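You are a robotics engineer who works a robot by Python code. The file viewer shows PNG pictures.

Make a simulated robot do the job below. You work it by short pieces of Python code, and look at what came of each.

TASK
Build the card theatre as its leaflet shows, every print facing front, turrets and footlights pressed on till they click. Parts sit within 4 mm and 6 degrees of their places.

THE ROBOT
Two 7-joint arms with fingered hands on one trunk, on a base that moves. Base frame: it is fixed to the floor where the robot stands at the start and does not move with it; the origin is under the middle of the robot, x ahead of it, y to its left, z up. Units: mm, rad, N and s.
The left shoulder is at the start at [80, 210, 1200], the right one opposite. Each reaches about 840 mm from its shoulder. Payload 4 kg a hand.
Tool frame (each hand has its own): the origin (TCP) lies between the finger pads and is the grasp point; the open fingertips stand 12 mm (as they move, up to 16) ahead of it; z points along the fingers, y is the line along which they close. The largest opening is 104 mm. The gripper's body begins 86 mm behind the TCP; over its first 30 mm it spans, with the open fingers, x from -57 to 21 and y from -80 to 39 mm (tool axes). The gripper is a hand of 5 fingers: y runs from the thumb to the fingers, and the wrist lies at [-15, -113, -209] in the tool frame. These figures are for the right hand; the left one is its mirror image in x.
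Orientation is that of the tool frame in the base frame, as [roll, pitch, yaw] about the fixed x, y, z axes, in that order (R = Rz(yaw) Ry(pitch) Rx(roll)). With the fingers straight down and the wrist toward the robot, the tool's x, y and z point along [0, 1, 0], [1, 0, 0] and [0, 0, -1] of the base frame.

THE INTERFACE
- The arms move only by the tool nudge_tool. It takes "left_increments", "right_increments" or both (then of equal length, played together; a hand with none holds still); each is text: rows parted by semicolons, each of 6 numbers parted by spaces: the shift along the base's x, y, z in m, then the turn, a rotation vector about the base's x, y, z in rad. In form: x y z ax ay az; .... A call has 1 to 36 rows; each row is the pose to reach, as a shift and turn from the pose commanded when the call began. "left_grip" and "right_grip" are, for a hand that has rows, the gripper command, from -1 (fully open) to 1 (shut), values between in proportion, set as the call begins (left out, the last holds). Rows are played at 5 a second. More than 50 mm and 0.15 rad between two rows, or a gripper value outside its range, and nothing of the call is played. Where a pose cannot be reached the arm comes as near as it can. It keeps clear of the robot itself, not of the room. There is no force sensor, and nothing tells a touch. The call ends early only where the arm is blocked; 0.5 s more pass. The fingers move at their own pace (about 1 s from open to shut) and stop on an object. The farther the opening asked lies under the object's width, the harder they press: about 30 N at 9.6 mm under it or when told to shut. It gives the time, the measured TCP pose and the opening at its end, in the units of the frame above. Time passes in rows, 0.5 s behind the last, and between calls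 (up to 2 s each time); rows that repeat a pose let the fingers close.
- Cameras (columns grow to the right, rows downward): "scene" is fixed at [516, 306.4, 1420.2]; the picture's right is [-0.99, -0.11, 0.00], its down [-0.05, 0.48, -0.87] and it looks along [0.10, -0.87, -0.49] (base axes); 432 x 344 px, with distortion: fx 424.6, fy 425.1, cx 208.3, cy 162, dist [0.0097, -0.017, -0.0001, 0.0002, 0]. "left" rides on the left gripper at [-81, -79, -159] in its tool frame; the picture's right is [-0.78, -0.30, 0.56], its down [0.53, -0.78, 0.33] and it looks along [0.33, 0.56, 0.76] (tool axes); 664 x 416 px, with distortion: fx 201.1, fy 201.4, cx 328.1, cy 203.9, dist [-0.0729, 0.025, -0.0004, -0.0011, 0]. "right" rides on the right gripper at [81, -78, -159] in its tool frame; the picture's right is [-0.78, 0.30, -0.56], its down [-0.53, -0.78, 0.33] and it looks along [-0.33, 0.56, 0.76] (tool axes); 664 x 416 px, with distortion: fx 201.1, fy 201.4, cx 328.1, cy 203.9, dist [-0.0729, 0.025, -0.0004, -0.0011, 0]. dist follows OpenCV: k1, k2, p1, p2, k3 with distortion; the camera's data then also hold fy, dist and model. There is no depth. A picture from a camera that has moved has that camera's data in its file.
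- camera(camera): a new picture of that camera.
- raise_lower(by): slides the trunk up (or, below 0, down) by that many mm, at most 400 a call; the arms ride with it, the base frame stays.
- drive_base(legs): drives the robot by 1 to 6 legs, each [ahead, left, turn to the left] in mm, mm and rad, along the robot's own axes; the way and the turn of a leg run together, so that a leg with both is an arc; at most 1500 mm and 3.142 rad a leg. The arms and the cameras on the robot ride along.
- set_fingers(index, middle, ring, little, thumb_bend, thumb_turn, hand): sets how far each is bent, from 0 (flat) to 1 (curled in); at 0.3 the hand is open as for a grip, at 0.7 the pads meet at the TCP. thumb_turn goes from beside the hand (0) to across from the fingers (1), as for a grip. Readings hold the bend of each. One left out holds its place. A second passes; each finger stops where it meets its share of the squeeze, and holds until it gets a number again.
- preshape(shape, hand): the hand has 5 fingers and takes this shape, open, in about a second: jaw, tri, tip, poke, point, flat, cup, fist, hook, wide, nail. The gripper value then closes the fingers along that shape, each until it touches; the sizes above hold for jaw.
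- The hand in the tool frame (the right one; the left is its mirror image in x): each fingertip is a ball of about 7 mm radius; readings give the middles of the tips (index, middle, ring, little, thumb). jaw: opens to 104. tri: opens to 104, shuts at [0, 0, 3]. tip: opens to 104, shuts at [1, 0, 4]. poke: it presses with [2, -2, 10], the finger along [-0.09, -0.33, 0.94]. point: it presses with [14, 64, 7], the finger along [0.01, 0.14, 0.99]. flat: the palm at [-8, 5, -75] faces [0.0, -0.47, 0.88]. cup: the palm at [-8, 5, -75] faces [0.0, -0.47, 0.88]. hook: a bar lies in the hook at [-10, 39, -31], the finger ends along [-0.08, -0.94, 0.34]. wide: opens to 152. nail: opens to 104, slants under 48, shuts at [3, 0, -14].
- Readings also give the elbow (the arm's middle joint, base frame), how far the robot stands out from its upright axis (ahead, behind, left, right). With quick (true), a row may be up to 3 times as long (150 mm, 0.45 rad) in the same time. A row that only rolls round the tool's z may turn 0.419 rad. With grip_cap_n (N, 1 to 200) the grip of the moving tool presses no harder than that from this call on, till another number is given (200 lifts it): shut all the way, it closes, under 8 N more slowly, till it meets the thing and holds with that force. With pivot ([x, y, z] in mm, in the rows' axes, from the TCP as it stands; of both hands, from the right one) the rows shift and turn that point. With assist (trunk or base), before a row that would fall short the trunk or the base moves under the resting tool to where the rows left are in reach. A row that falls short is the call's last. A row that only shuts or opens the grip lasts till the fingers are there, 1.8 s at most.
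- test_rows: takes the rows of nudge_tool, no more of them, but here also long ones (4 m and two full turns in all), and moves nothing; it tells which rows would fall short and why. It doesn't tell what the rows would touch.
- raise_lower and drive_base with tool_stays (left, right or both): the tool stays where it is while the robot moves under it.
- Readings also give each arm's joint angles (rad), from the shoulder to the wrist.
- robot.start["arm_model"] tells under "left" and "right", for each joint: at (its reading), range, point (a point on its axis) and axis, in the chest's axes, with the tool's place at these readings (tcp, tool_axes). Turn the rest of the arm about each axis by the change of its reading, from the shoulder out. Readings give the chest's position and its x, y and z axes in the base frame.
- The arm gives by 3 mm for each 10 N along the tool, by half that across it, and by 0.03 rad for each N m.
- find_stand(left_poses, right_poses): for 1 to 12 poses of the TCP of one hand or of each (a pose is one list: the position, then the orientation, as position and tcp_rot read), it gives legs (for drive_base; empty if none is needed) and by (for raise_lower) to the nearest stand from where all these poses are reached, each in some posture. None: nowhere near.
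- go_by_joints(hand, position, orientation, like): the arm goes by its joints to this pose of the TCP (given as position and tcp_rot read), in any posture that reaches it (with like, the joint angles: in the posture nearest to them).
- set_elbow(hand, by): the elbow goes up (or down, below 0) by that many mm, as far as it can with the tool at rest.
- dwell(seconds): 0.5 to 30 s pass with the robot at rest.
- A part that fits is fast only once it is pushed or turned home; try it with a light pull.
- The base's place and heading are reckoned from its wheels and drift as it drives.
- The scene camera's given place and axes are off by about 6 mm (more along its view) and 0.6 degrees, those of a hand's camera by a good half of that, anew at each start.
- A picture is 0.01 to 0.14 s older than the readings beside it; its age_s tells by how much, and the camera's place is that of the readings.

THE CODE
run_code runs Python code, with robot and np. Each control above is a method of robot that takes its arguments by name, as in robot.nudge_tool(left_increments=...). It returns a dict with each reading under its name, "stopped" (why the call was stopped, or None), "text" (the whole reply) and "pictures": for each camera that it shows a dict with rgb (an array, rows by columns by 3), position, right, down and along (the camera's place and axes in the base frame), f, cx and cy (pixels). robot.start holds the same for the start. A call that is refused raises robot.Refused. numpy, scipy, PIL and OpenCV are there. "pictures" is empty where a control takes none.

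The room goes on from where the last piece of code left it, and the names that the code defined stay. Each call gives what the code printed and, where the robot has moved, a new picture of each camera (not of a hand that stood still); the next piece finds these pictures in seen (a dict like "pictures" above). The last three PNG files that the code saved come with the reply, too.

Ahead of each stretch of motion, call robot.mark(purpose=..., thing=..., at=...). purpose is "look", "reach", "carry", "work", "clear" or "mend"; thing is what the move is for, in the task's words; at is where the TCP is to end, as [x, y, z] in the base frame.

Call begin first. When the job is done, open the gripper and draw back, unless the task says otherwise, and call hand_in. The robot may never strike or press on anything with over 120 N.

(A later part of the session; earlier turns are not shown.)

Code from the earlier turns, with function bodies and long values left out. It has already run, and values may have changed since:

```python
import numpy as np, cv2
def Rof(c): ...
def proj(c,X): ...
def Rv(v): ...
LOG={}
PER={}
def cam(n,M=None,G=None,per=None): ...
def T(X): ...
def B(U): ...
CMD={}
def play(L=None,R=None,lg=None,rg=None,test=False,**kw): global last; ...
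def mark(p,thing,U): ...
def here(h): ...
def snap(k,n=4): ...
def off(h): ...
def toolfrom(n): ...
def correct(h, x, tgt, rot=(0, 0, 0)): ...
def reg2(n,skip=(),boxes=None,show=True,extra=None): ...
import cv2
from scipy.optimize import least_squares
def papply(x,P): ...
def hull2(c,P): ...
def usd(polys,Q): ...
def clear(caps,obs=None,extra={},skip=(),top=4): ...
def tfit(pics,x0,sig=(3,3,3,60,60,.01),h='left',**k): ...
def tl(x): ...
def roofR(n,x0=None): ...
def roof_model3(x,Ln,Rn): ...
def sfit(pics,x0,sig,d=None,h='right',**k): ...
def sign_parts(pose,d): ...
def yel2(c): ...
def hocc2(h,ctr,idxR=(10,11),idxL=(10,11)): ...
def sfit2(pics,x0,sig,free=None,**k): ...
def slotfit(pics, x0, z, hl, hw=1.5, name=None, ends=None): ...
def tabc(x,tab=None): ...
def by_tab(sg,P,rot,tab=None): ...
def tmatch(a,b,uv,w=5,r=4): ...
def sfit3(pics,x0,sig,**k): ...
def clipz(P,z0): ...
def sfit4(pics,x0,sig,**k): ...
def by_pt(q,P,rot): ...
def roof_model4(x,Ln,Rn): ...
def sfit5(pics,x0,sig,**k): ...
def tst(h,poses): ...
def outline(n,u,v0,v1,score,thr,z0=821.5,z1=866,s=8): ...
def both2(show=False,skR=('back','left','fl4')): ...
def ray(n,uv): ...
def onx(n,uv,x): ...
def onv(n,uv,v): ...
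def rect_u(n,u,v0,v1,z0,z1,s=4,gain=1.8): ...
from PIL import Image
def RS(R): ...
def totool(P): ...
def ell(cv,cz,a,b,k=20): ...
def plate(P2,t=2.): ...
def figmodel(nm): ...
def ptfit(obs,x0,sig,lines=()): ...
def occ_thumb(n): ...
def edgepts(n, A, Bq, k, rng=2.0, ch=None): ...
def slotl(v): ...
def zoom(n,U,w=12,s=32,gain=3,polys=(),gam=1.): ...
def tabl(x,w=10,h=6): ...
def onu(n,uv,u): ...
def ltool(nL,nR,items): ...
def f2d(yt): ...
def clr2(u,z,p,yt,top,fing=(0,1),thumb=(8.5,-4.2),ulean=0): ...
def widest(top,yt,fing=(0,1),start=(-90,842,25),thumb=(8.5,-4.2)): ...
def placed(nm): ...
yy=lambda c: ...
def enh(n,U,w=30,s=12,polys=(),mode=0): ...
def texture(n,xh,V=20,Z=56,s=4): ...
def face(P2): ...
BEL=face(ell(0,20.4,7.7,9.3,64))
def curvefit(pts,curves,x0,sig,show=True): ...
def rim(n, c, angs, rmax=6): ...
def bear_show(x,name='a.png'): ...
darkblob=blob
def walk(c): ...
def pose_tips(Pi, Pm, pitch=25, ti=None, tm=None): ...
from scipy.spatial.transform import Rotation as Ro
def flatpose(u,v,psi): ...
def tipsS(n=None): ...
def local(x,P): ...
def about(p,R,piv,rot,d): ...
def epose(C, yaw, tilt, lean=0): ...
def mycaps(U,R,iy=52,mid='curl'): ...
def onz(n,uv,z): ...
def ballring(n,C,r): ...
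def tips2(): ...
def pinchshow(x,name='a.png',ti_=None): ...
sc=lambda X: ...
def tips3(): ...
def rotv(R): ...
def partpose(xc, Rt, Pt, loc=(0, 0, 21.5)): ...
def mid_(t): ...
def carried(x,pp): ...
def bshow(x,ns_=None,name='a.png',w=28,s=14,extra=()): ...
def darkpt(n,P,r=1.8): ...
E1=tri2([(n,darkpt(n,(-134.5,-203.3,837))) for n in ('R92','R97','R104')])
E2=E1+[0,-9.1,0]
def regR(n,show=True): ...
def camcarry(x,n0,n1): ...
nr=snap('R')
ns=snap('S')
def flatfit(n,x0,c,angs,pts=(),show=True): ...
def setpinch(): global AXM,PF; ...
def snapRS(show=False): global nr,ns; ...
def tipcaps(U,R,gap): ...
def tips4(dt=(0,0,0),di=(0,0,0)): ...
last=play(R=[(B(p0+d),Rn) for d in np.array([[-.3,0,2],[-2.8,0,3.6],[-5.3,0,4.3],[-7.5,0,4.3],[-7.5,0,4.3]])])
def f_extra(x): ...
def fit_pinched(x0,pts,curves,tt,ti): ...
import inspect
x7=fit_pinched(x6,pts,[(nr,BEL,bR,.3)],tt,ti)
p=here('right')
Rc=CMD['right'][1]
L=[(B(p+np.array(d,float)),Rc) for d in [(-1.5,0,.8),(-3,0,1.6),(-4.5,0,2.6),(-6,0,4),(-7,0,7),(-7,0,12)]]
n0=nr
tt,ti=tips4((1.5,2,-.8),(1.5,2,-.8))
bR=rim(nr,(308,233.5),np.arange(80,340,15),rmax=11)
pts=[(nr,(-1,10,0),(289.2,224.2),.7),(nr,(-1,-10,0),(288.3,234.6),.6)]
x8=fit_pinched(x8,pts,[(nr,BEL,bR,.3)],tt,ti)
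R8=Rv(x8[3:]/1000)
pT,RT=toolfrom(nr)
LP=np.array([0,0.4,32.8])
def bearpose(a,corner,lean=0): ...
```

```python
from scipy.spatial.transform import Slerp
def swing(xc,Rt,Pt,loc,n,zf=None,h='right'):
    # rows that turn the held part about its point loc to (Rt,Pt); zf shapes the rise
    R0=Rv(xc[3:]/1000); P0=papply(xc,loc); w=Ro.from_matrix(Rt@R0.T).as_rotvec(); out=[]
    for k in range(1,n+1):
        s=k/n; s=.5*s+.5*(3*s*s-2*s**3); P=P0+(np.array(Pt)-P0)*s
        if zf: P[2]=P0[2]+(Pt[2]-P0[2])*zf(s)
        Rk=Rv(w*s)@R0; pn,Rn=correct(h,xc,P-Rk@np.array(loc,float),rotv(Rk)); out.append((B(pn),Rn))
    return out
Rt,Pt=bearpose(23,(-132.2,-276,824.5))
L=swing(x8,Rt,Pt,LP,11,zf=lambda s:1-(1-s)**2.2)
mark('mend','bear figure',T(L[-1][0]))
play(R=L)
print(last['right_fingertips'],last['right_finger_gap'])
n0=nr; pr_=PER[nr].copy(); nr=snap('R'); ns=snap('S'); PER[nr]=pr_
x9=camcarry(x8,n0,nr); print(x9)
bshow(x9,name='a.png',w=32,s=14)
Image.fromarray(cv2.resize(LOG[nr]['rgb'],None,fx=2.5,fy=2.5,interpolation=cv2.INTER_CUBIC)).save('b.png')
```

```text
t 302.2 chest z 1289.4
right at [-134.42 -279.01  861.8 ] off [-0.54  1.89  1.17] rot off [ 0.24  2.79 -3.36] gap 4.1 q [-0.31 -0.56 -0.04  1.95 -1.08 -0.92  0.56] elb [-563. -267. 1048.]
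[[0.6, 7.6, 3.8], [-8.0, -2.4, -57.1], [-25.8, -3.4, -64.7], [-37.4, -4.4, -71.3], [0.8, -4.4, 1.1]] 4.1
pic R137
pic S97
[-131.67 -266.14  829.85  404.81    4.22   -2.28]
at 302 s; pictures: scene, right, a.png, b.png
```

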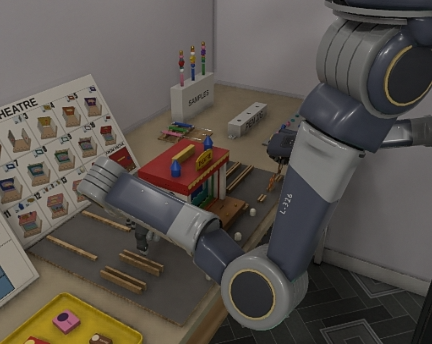

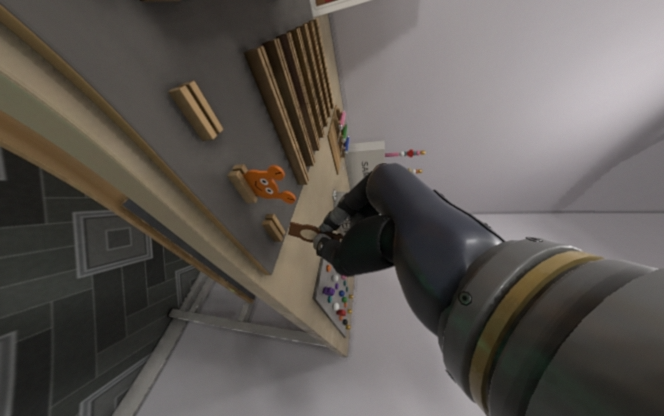

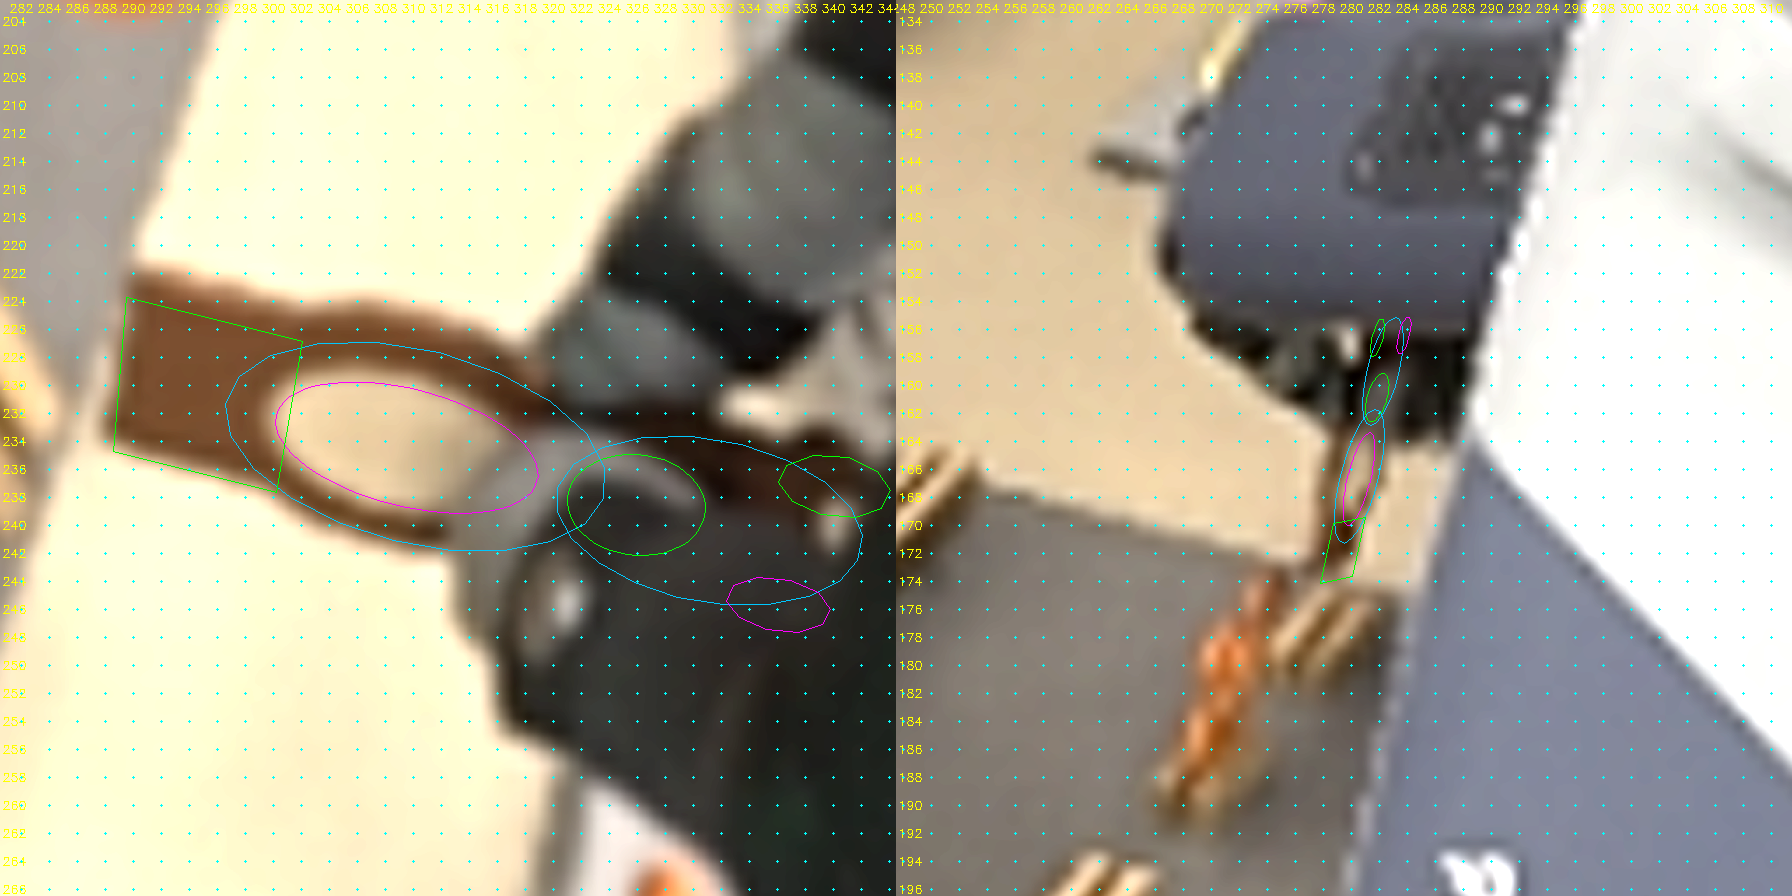

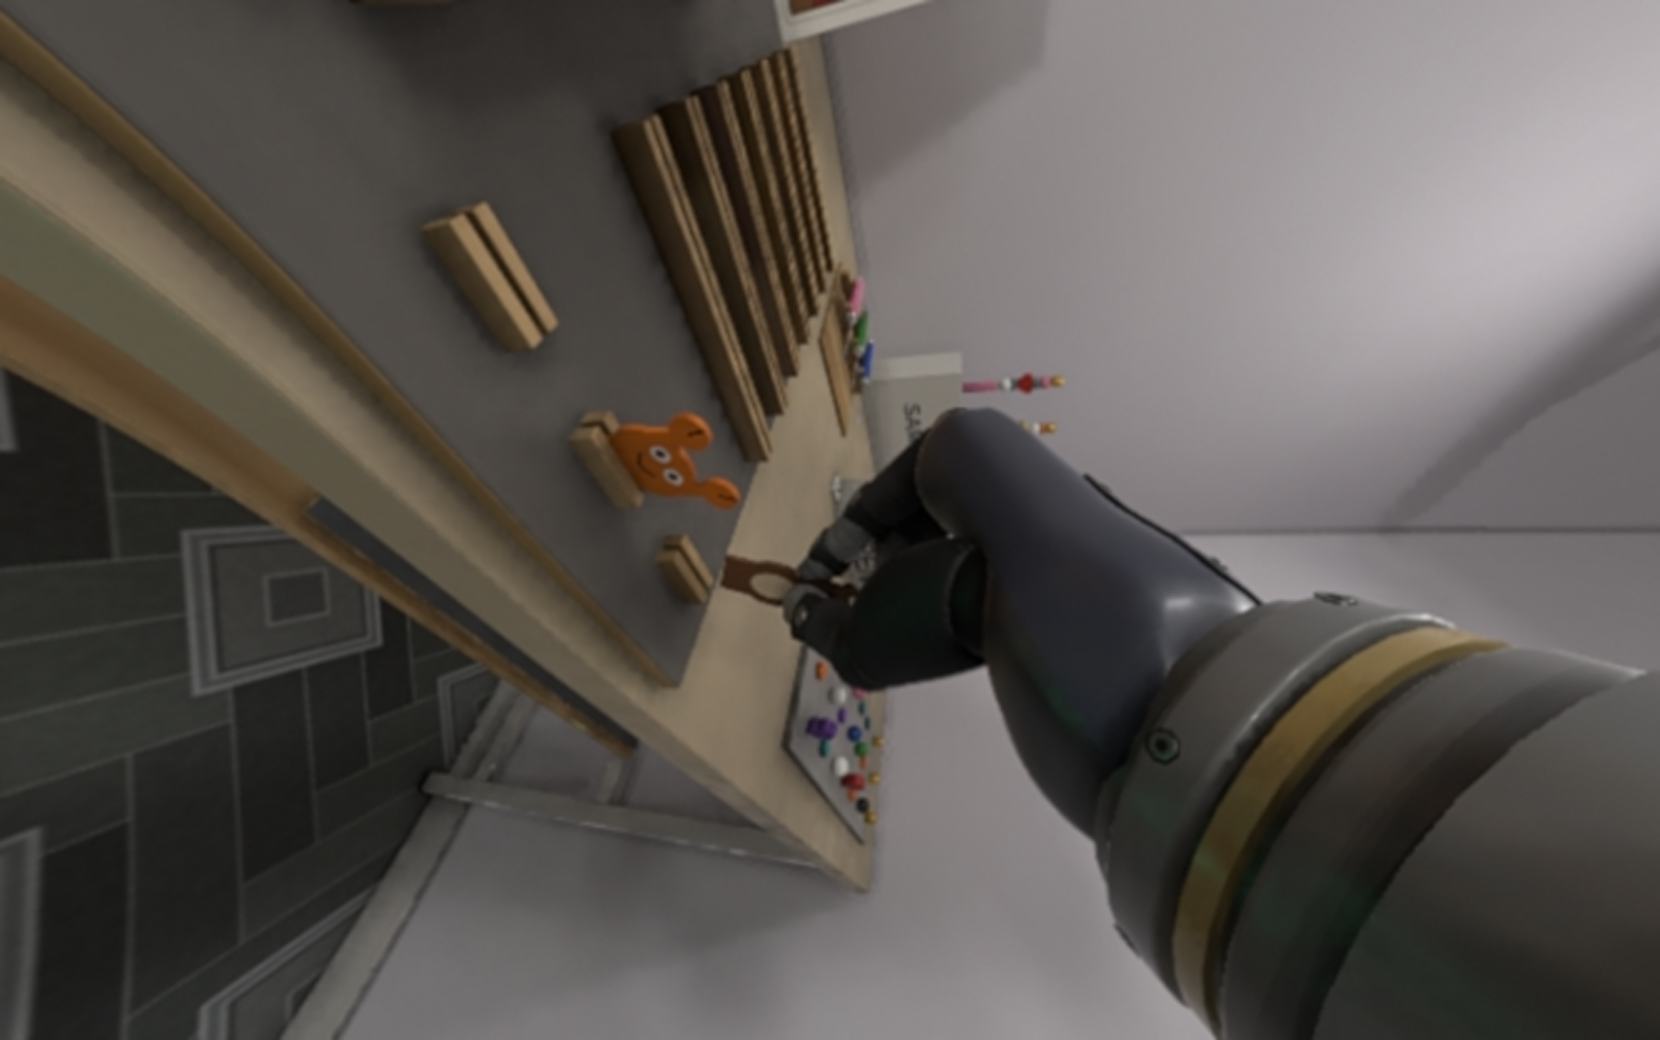

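```python
def holder_polys(v,u0=-131.5,z=820.3,hl=15,w=6.5,g=1.4):
    out=[]
    for a,b in ((u0-w,u0-g),(u0+g,u0+w)):
        out.append(np.array([(a,v+hl,z),(a,v-hl,z),(b,v-hl,z),(b,v+hl,z),(a,v+hl,z),(a,v+hl,811.4),(b,v+hl,811.4),(b,v+hl,z)]))
    return out
cross=lambda P,s=1.:np.array([P+[0,s,0],P-[0,s,0],P,P+[0,0,s],P-[0,0,s]])
tabp=lambda x:[papply(x,[(d,10,12),(d,10,0),(d,-10,0),(d,-10,12)]) for d in(-1,1)]
im1=zoom(nr,(-131.5,-265,822),w=22,s=20,gain=2.0,polys=holder_polys(-265)+tabp(x9))
im2=zoom(ns,(-131.5,-255,828),w=14,s=31,gain=1.8,polys=holder_polys(-265)+tabp(x9)+holder_polys(-207.5))
Image.fromarray(np.hstack([im1[:868],im2])).save('a.png')
im1=zoom(nr,(-131.5,-150,818),w=34,s=13,gain=2.0,polys=holder_polys(-150))
im2=zoom(nr,(-131.5,-207,830),w=34,s=13,gain=2.0,polys=holder_polys(-207.5)+[cross(np.array(E1)),cross(np.array(E2))])
Image.fromarray(np.hstack([im1,im2])).save('b.png')
print(E1,E2,PER[nr]); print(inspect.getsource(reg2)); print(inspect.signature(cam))
```

```text
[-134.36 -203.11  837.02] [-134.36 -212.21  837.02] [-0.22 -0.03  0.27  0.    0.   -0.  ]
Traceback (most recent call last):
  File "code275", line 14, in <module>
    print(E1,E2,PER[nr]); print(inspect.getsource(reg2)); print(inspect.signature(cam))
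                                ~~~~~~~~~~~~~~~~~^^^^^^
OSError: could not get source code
at 302 s; pictures: a.png, b.png
```

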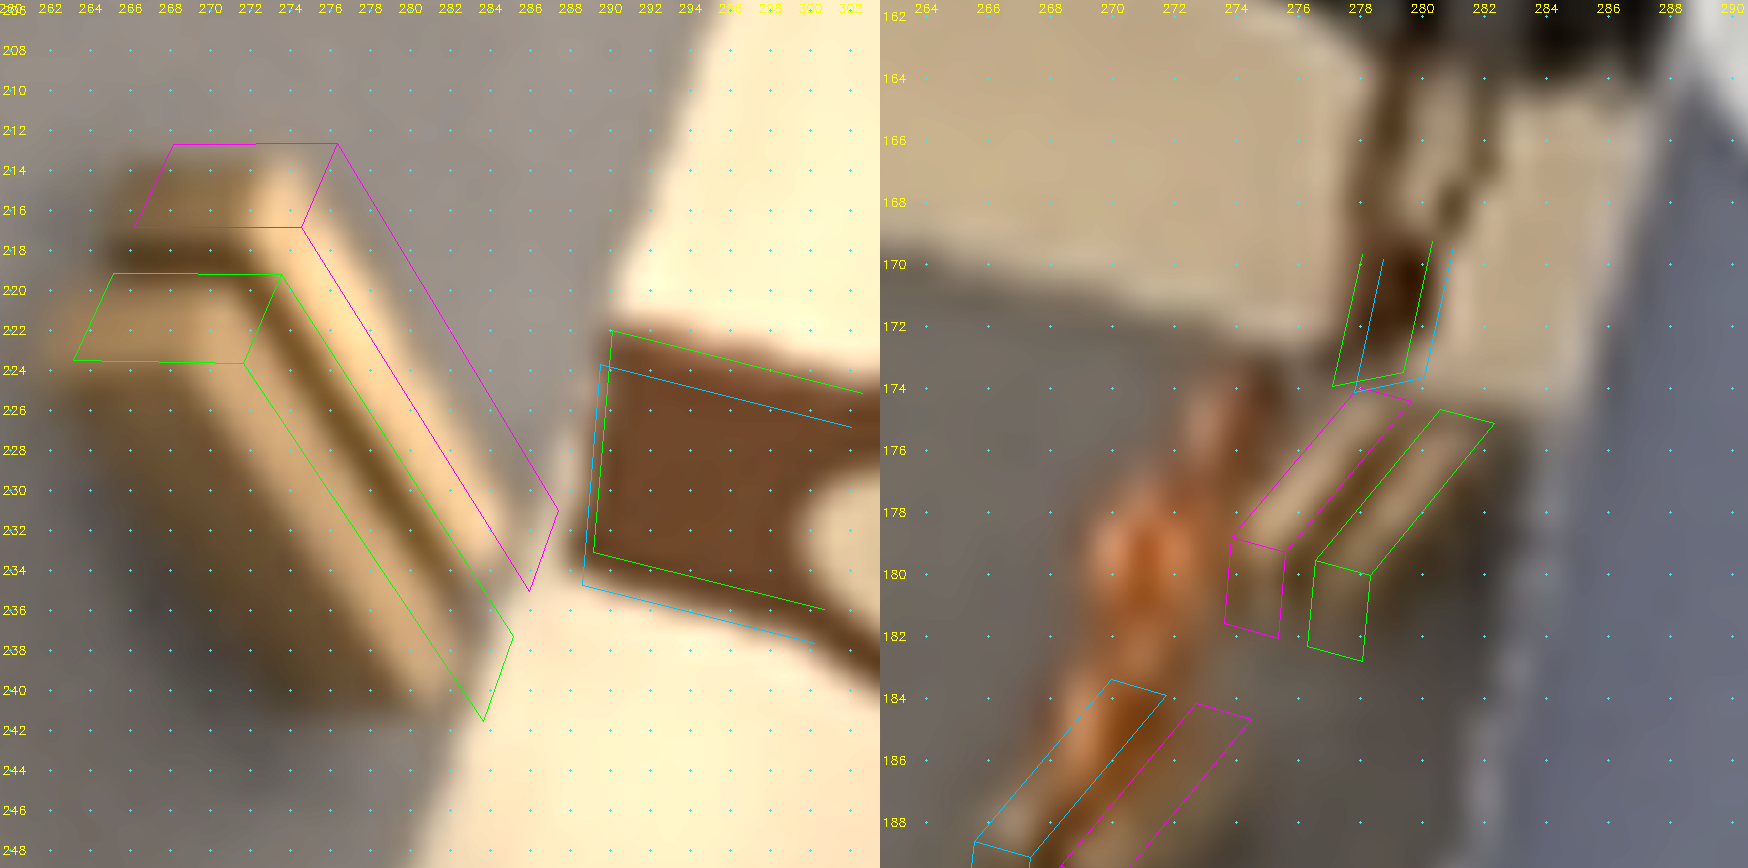

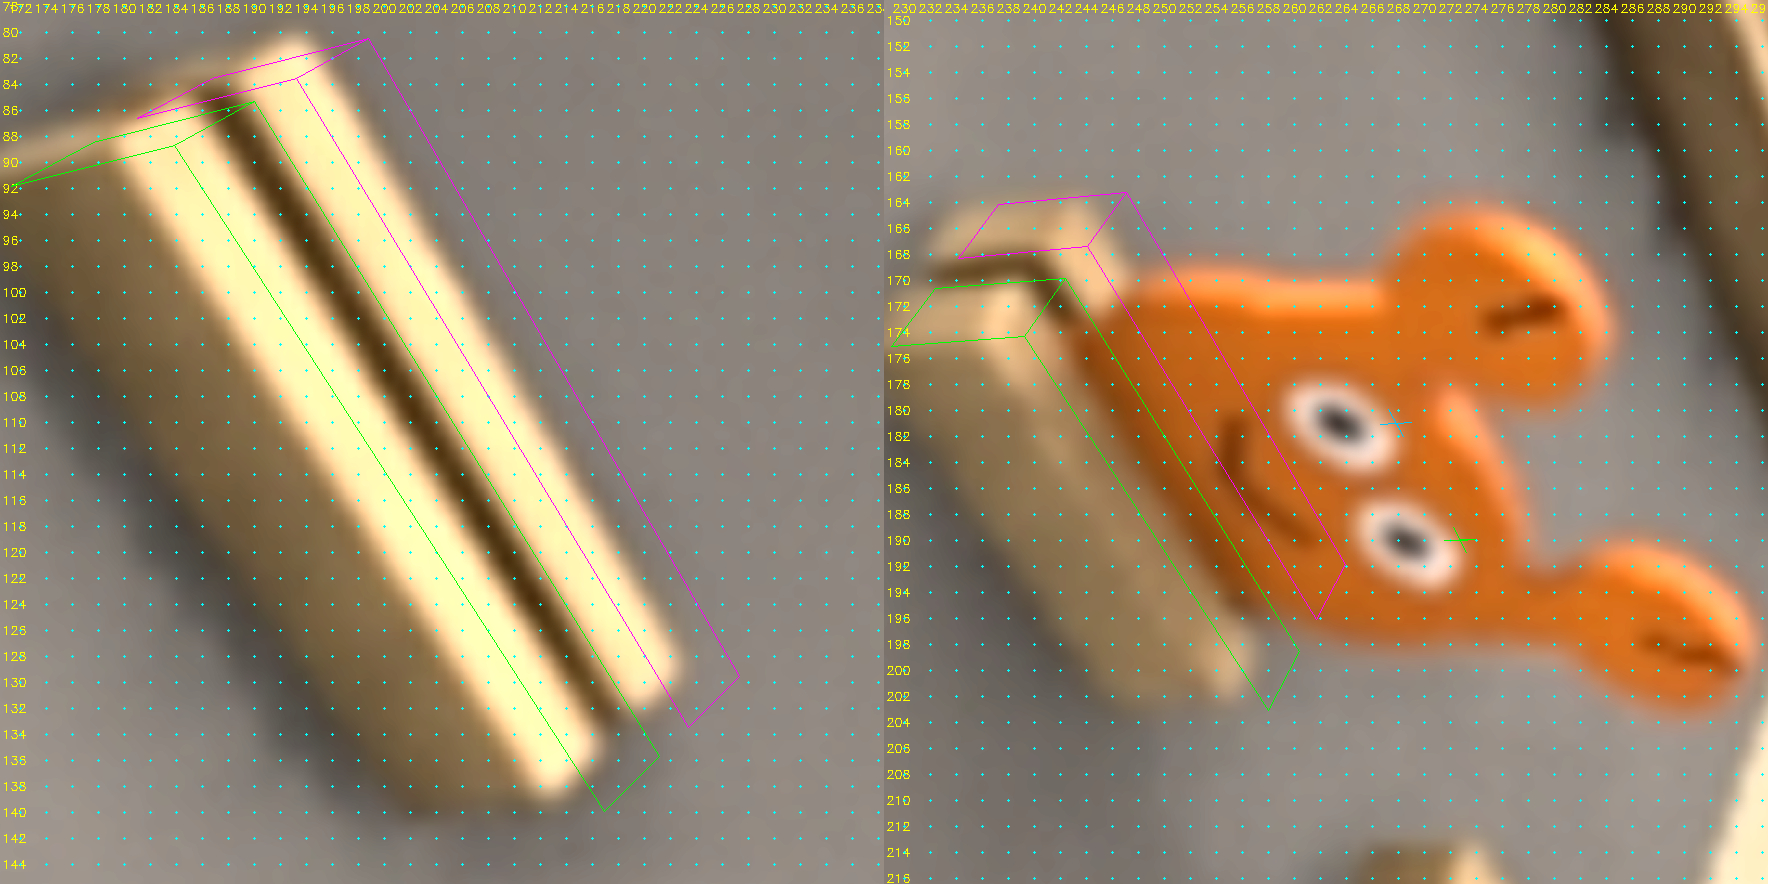

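```python
def regpts(n,pts,sig=(3,3,3,.01,.01,.01),show=True):
    p0=PER[n].copy(); sig=np.array(sig,float)
    def f(y):
        c=cam(n,per={n:y}); return np.r_[np.concatenate([(proj(c,B(np.array(P,float)))-np.array(uv))/s for P,uv,s in pts]),(y-p0)/sig]
    s=least_squares(f,p0,x_scale=sig,loss='soft_l1'); PER[n]=s.x
    if show: print('reg',n,s.x.round(4),'res',s.fun.round(1))
e1=darkblob(nr,np.array([263.4,181.]),1.6); e2=darkblob(nr,np.array([268.6,190.1]),1.6); print(e1,e2)
HP=[((-138,-135,820.3),(179.3,88.3),.5),((-138,-165,820.3),(212.3,139.5),.5),((-125,-165,820.3),(223.4,129),.5),((-125,-135,820.3),(194.3,79.8),.5),
((-138,-250,820.3),(269.2,224),.4),((-125,-250,820.3),(274.3,213.3),.4),((-138,-280,820.3),(281,241.7),.4),((-125,-280,820.3),(285.2,231.3),.4),(E1,e1,.2),(E2,e2,.2)]
regpts(nr,HP)
x9=camcarry(x8,n0,nr); print(x9)
tt,ti=tips4((1.5,2,-.8),(1.5,2,-.8)); print(tt,ti)
im1=zoom(nr,(-131.5,-268,830),w=30,s=14,gain=1.6,polys=holder_polys(-265)+tabp(x9))
im2=zoom(ns,(-131.5,-262,836),w=14,s=30,gain=1.8,polys=holder_polys(-265)+tabp(x9)+[papply(x9,BEL)])
Image.fromarray(np.hstack([im1,im2])).save('a.png')
```

```text
[263.53 181.12] [268.61 190.2 ]
reg R137 [ 5.07  0.22  1.37  0.01 -0.01 -0.01] res [-1.5 -0.1  0.1  0.1 -0.1  0.6 -0.2  0.9 -1.7 -0.3 -1.7 -0.9 -0.2  0.8 -0.5  0.4  1.2 -0.3  1.3 -0.3  1.8  0.1  0.4  0.6 -1.5 -1. ]
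[-130.49 -266.86  832.21  410.01   22.06    2.67]
[-134.58 -278.65  861.99] [-122.32 -279.59  861.75]
at 302 s; pictures: a.png
```

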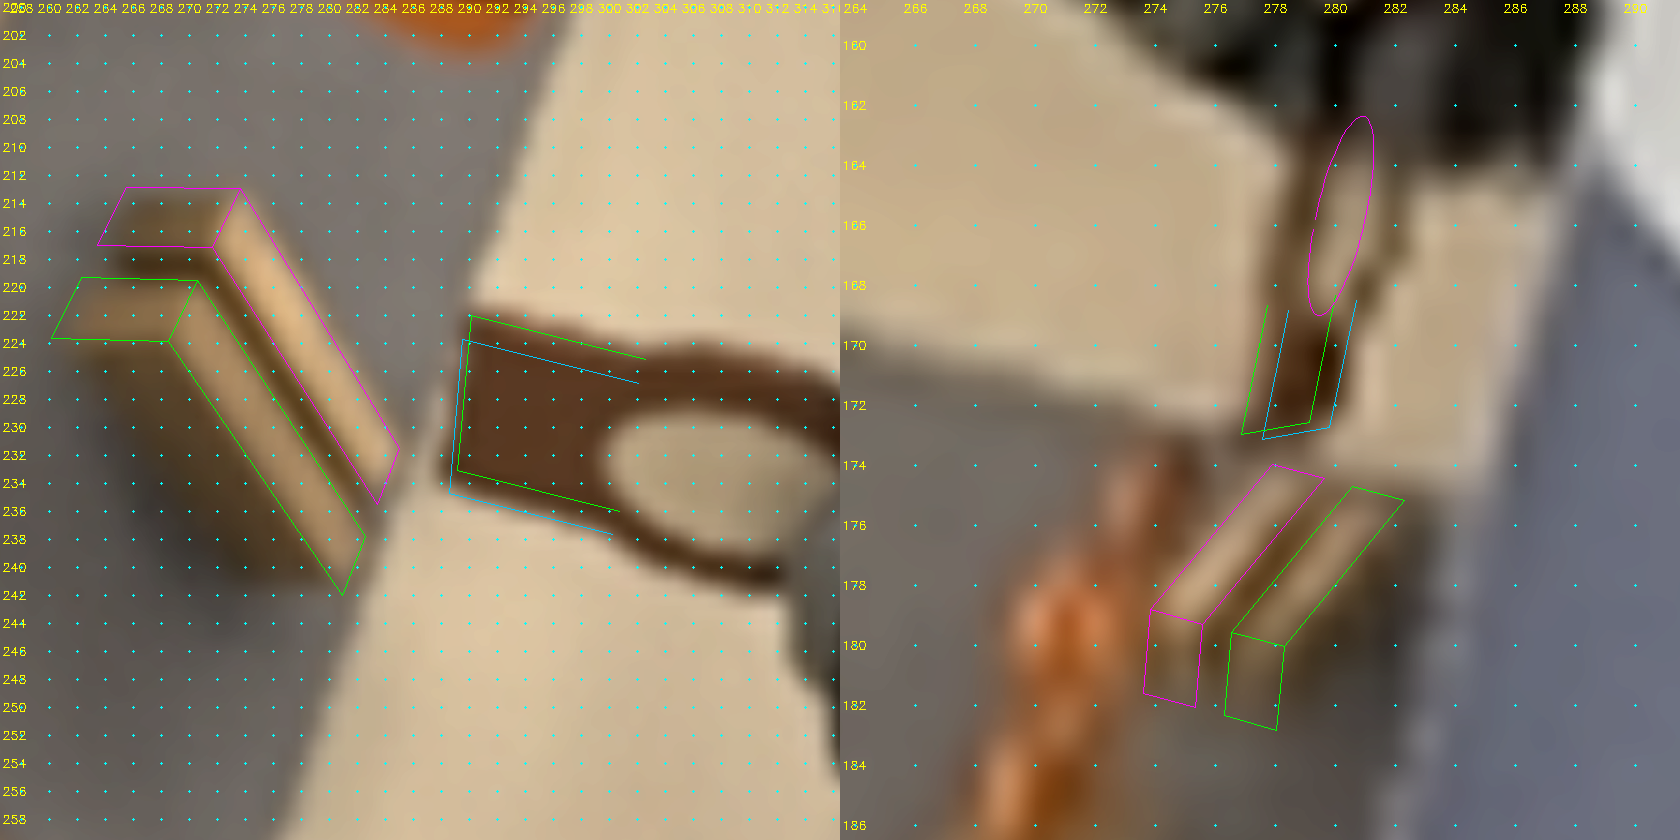

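```python
def bearfit(x0,tabs,c=(308,233.5),angs=np.arange(80,340,15),spts=(),sig=(1.5,1.5,1.5,40,40,40)):
    bR=rim(nr,c,angs,rmax=11); x0=np.array(x0,float); sig=np.array(sig,float)
    def f(x):
        r=[(proj(cam(nr),B(papply(x,P)))-np.array(uv))/.4 for P,uv in tabs]+[(proj(cam(ns),B(papply(x,P)))-np.array(uv))/s for P,uv,s in spts]
        r.append(usd([hull2(cam(nr),papply(x,BEL))],bR)/.4)
        return np.concatenate(r+[(x-x0)/sig])
    s=least_squares(f,x0,x_scale=sig,loss='soft_l1'); print('x',s.x.round(1),'res',s.fun.round(1)); return s.x
x9=bearfit(x9,[((1,10,0),(290,221.7)),((-1,-10,0),(287.8,234.4))],spts=[((-1,0,20.4),(280.3,165.9),.3)])
print(papply(x9,(0,-10,0)),papply(x9,LP))
Rt,Pt=bearpose(23,(-131.5,-276,822))
L=swing(x9,Rt,Pt,LP,3)
mark('mend','bear figure',T(L[-1][0]))
play(R=L)
n0=nr; pr_=PER[nr].copy(); nr=snap('R'); ns=snap('S'); PER[nr]=pr_
def regE(n,show=True):
    for r in (2.5,1.6):
        es=[darkblob(n,proj(cam(n),B(E)),r) for E in (E1,E2)]
        regpts(n,[(E,e,.1) for E,e in zip((E1,E2),es)],sig=(1,1,1,.002,.002,.002),show=show and r<2)
regE(nr)
xa=camcarry(x9,n0,nr); print(xa,papply(xa,(0,-10,0)))
def hshow(x):
    im1=zoom(nr,(-131.5,-268,824),w=22,s=19,gain=2,polys=holder_polys(-265)+tabp(x))
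    im2=zoom(ns,(-131.5,-262,832),w=14,s=30,gain=1.8,polys=holder_polys(-265)+tabp(x)+[papply(x,BEL)])
    Image.fromarray(np.hstack([im1,im2[:836]])).save('a.png')
    Image.fromarray(np.hstack([zoom(nr,(-131.5,-268,830),w=30,s=14,gain=2),zoom(ns,(-131.5,-262,832),w=14,s=30,gain=1.8)])).save('b.png')
hshow(xa)
```

```text
x [-130.5 -266.2  831.9  422.7   33.7  -42.1] res [-0.4 -1.2  0.1  0.6 -0.7 -0.1 -0.4  0.3  0.5  0.2  0.3  0.1  0.3 -0.3 -0.2  0.5  0.2  0.4  0.1  0.1  0.3  0.3 -0.1  0.   0.   0.4 -0.2  0.3  0.3 -1.1]
[-130.94 -275.32  827.81] [-129.65 -279.32  861.97]
t 303.3 chest z 1289.4
right at [-137.7  -279.27  856.1 ] off [-1.98  1.71  1.38] rot off [-1.15  0.76 -0.93] gap 4.1 q [-0.32 -0.6  -0.04  1.91 -1.19 -0.86  0.67] elb [-571. -266. 1056.]
pic R138
pic S98
reg R138 [ 4.43  0.33 -0.13  0.01 -0.01 -0.01] res [-0.7 -0.7  0.8  0.8  0.1  0.  -0.6 -0.1  0.1 -0.1]
[-132.31 -266.19  826.57  398.12    0.09    2.36] [-132.29 -275.41  822.69]
at 303 s; pictures: scene, right, a.png, b.png
```

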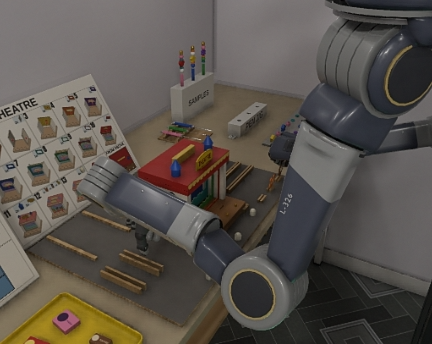

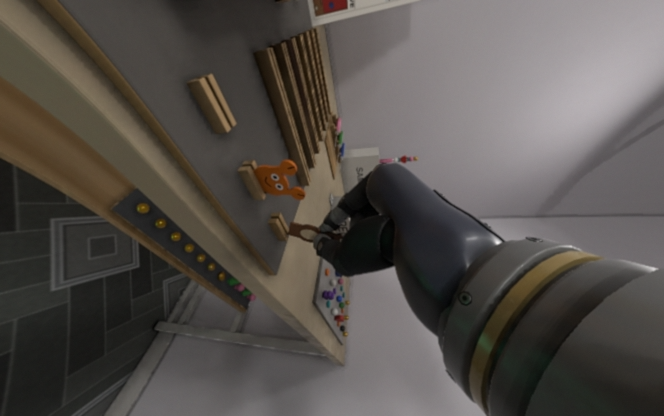

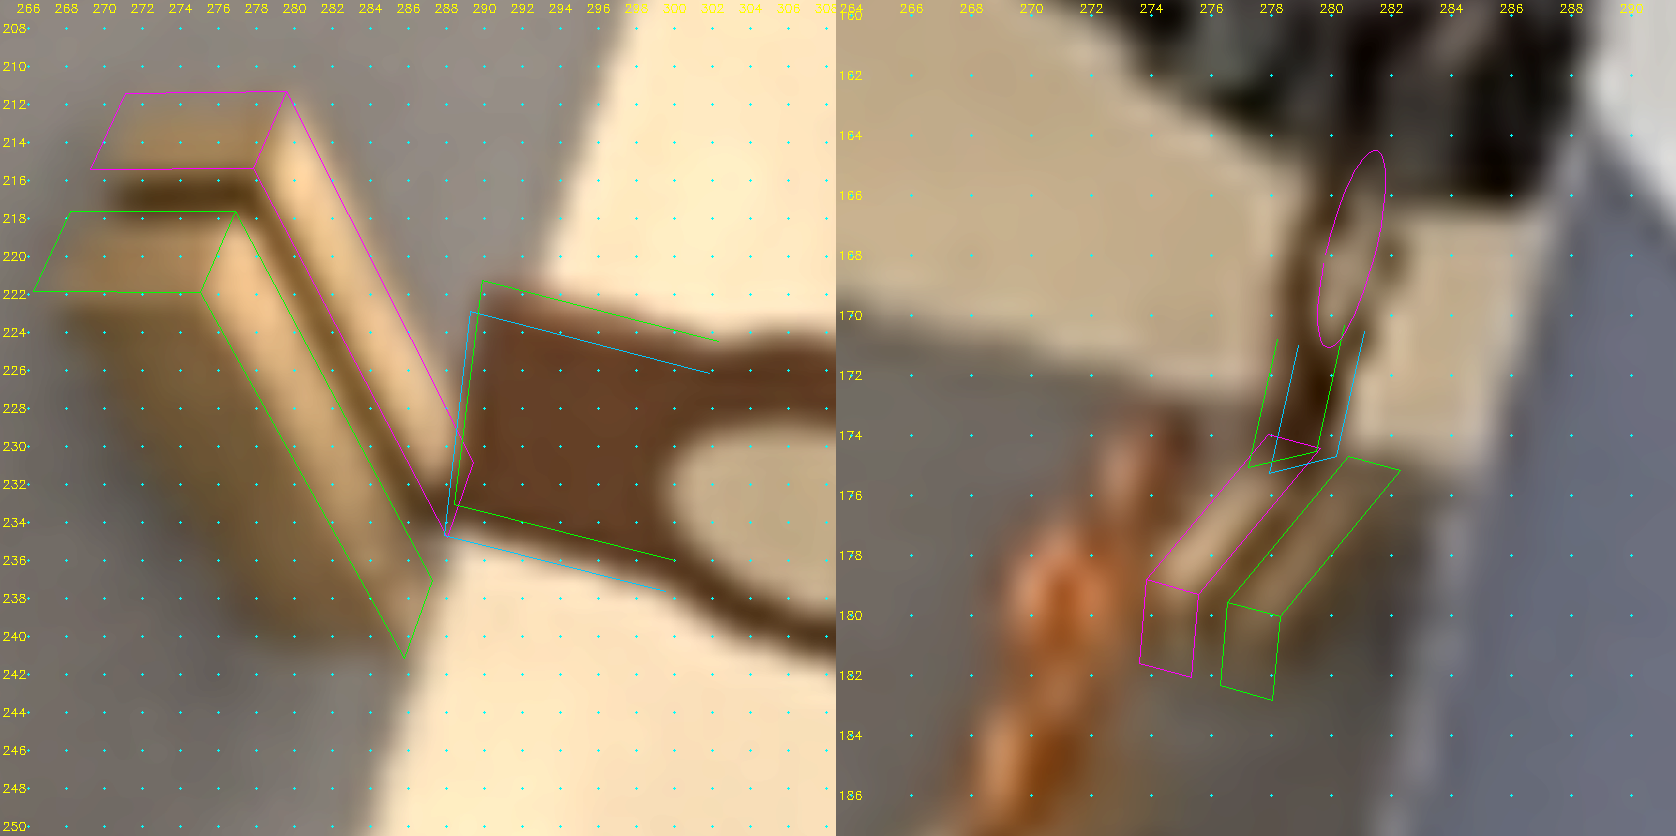

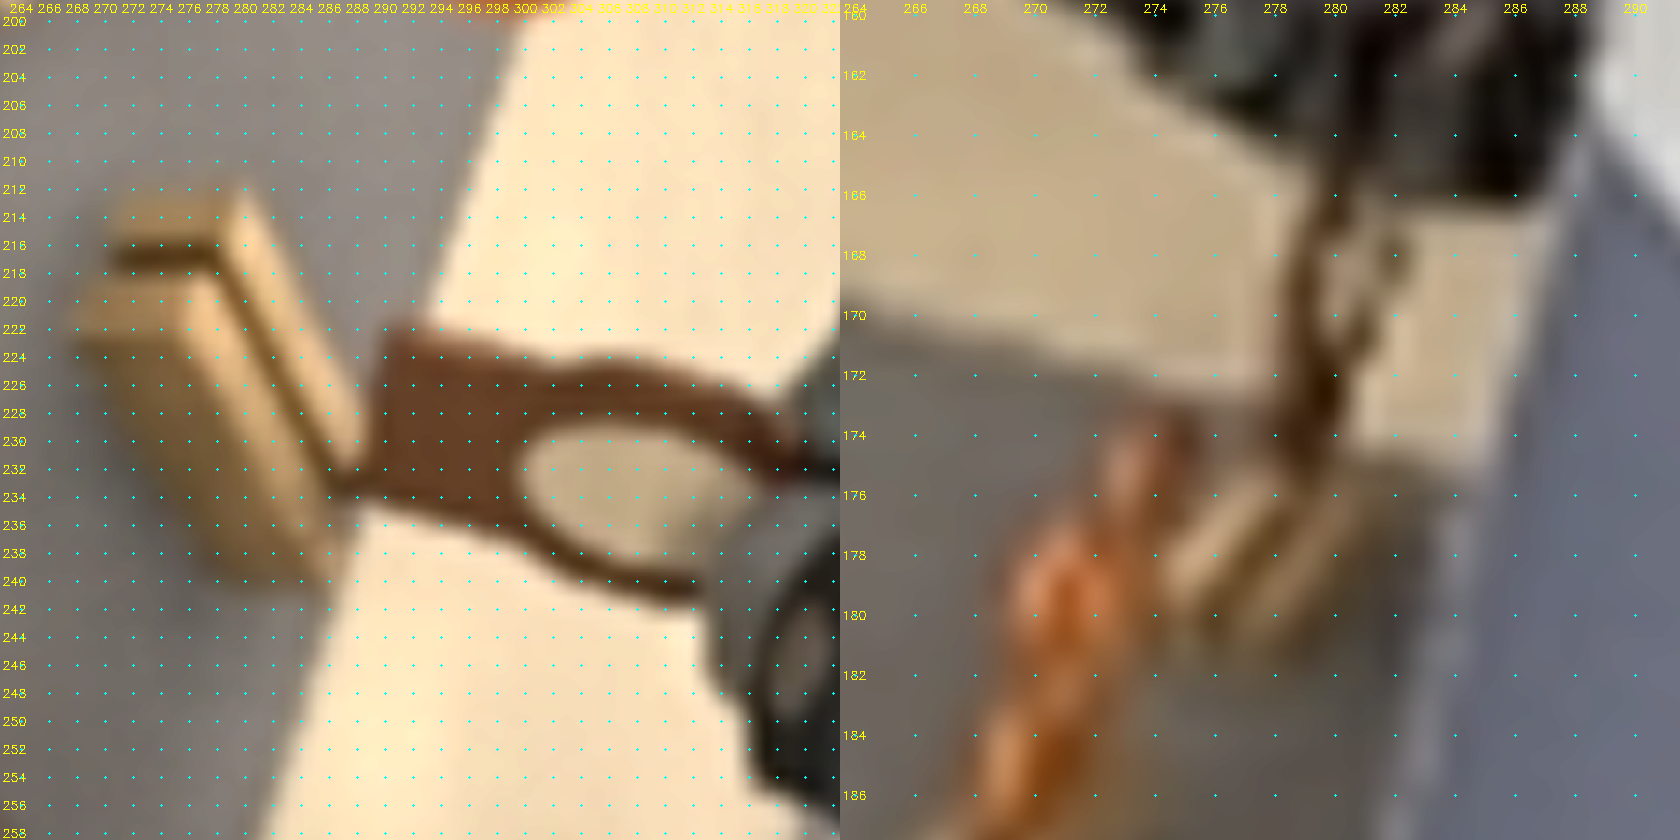

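```python
a=LOG['R137']['rgb'][150:380,20:360]; b=LOG['R138']['rgb'][150:380,20:360]
im=np.vstack([cv2.resize(np.clip(x*1.7,0,255).astype(np.uint8),None,fx=4,fy=4,interpolation=cv2.INTER_CUBIC) for x in (a,b)])
Image.fromarray(im).save('a.png')
for n in('R137','R138'): c=cam(n); print(T(c['position']),Rof(c).round(3))
```

```text
[-233.61 -121.75  922.25] [[ 0.08 -0.26  0.96]
 [-0.95 -0.32 -0.01]
 [ 0.31 -0.91 -0.28]]
[-244.3  -123.55  908.91] [[ 0.06 -0.22  0.97]
 [-0.94 -0.35 -0.02]
 [ 0.35 -0.91 -0.23]]
at 303 s; pictures: a.png
```

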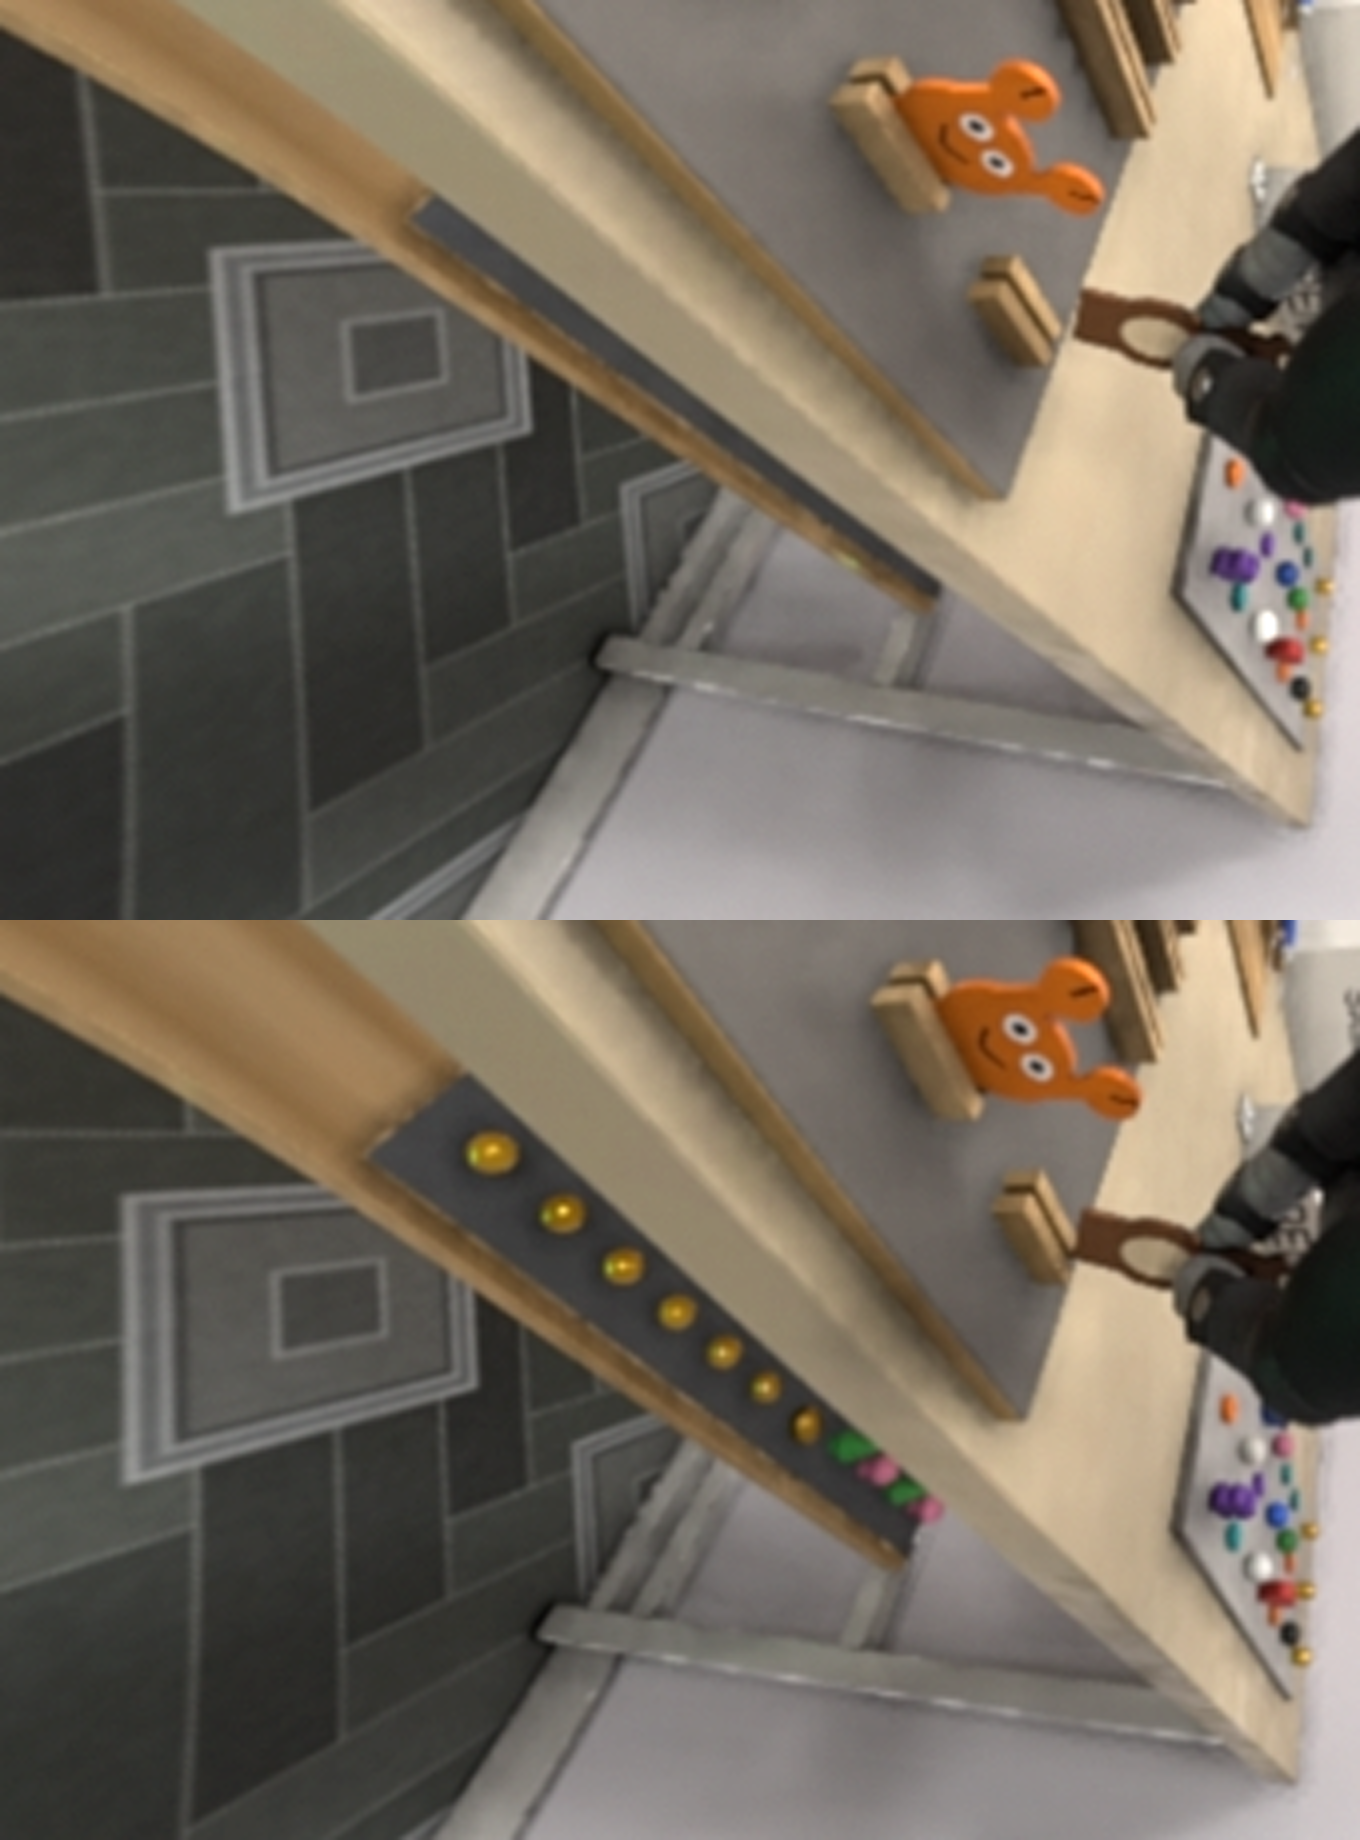

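```python
p=here('right'); Rc=CMD['right'][1]
mark('mend','bear figure',p+[.8,0,-6])
play(R=[(B(p+np.array(d,float)),Rc) for d in [(.8,0,-.5),(.8,0,-3),(.8,0,-6)]])
def look():
    global nr,ns,n0
    n0=nr; pr_=PER[nr].copy(); nr=snap('R'); ns=snap('S'); PER[nr]=pr_; regE(nr)
look()
xb=camcarry(xa,n0,nr); print(xb,papply(xb,(0,-10,0)),last['right_fingertips']); hshow(xb)
```

```text
t 304.1 chest z 1289.4
right at [-136.28 -280.72  851.1 ] off [-1.36  0.27  2.38] rot off [-4.05  2.44 -4.26] gap 2.5 q [-0.32 -0.59 -0.04  1.89 -1.2  -0.86  0.69] elb [-572. -268. 1054.]
pic R139
pic S99
reg R139 [ 5.1   1.19  1.3   0.01 -0.01 -0.01] res [ 0.1  0.8 -0.2 -0.8 -0.1 -0.   0.5  0.1 -0.  -0. ]
[-131.79 -265.93  820.22  396.76   -1.13    2.71] [-131.76 -275.15  816.36] [[0.6, 7.6, 3.8], [-8.0, -2.4, -57.1], [-25.8, -3.4, -64.7], [-37.4, -4.4, -71.3], [0.8, -4.4, 1.1]]
at 304 s; pictures: scene, right, a.png, b.png
```

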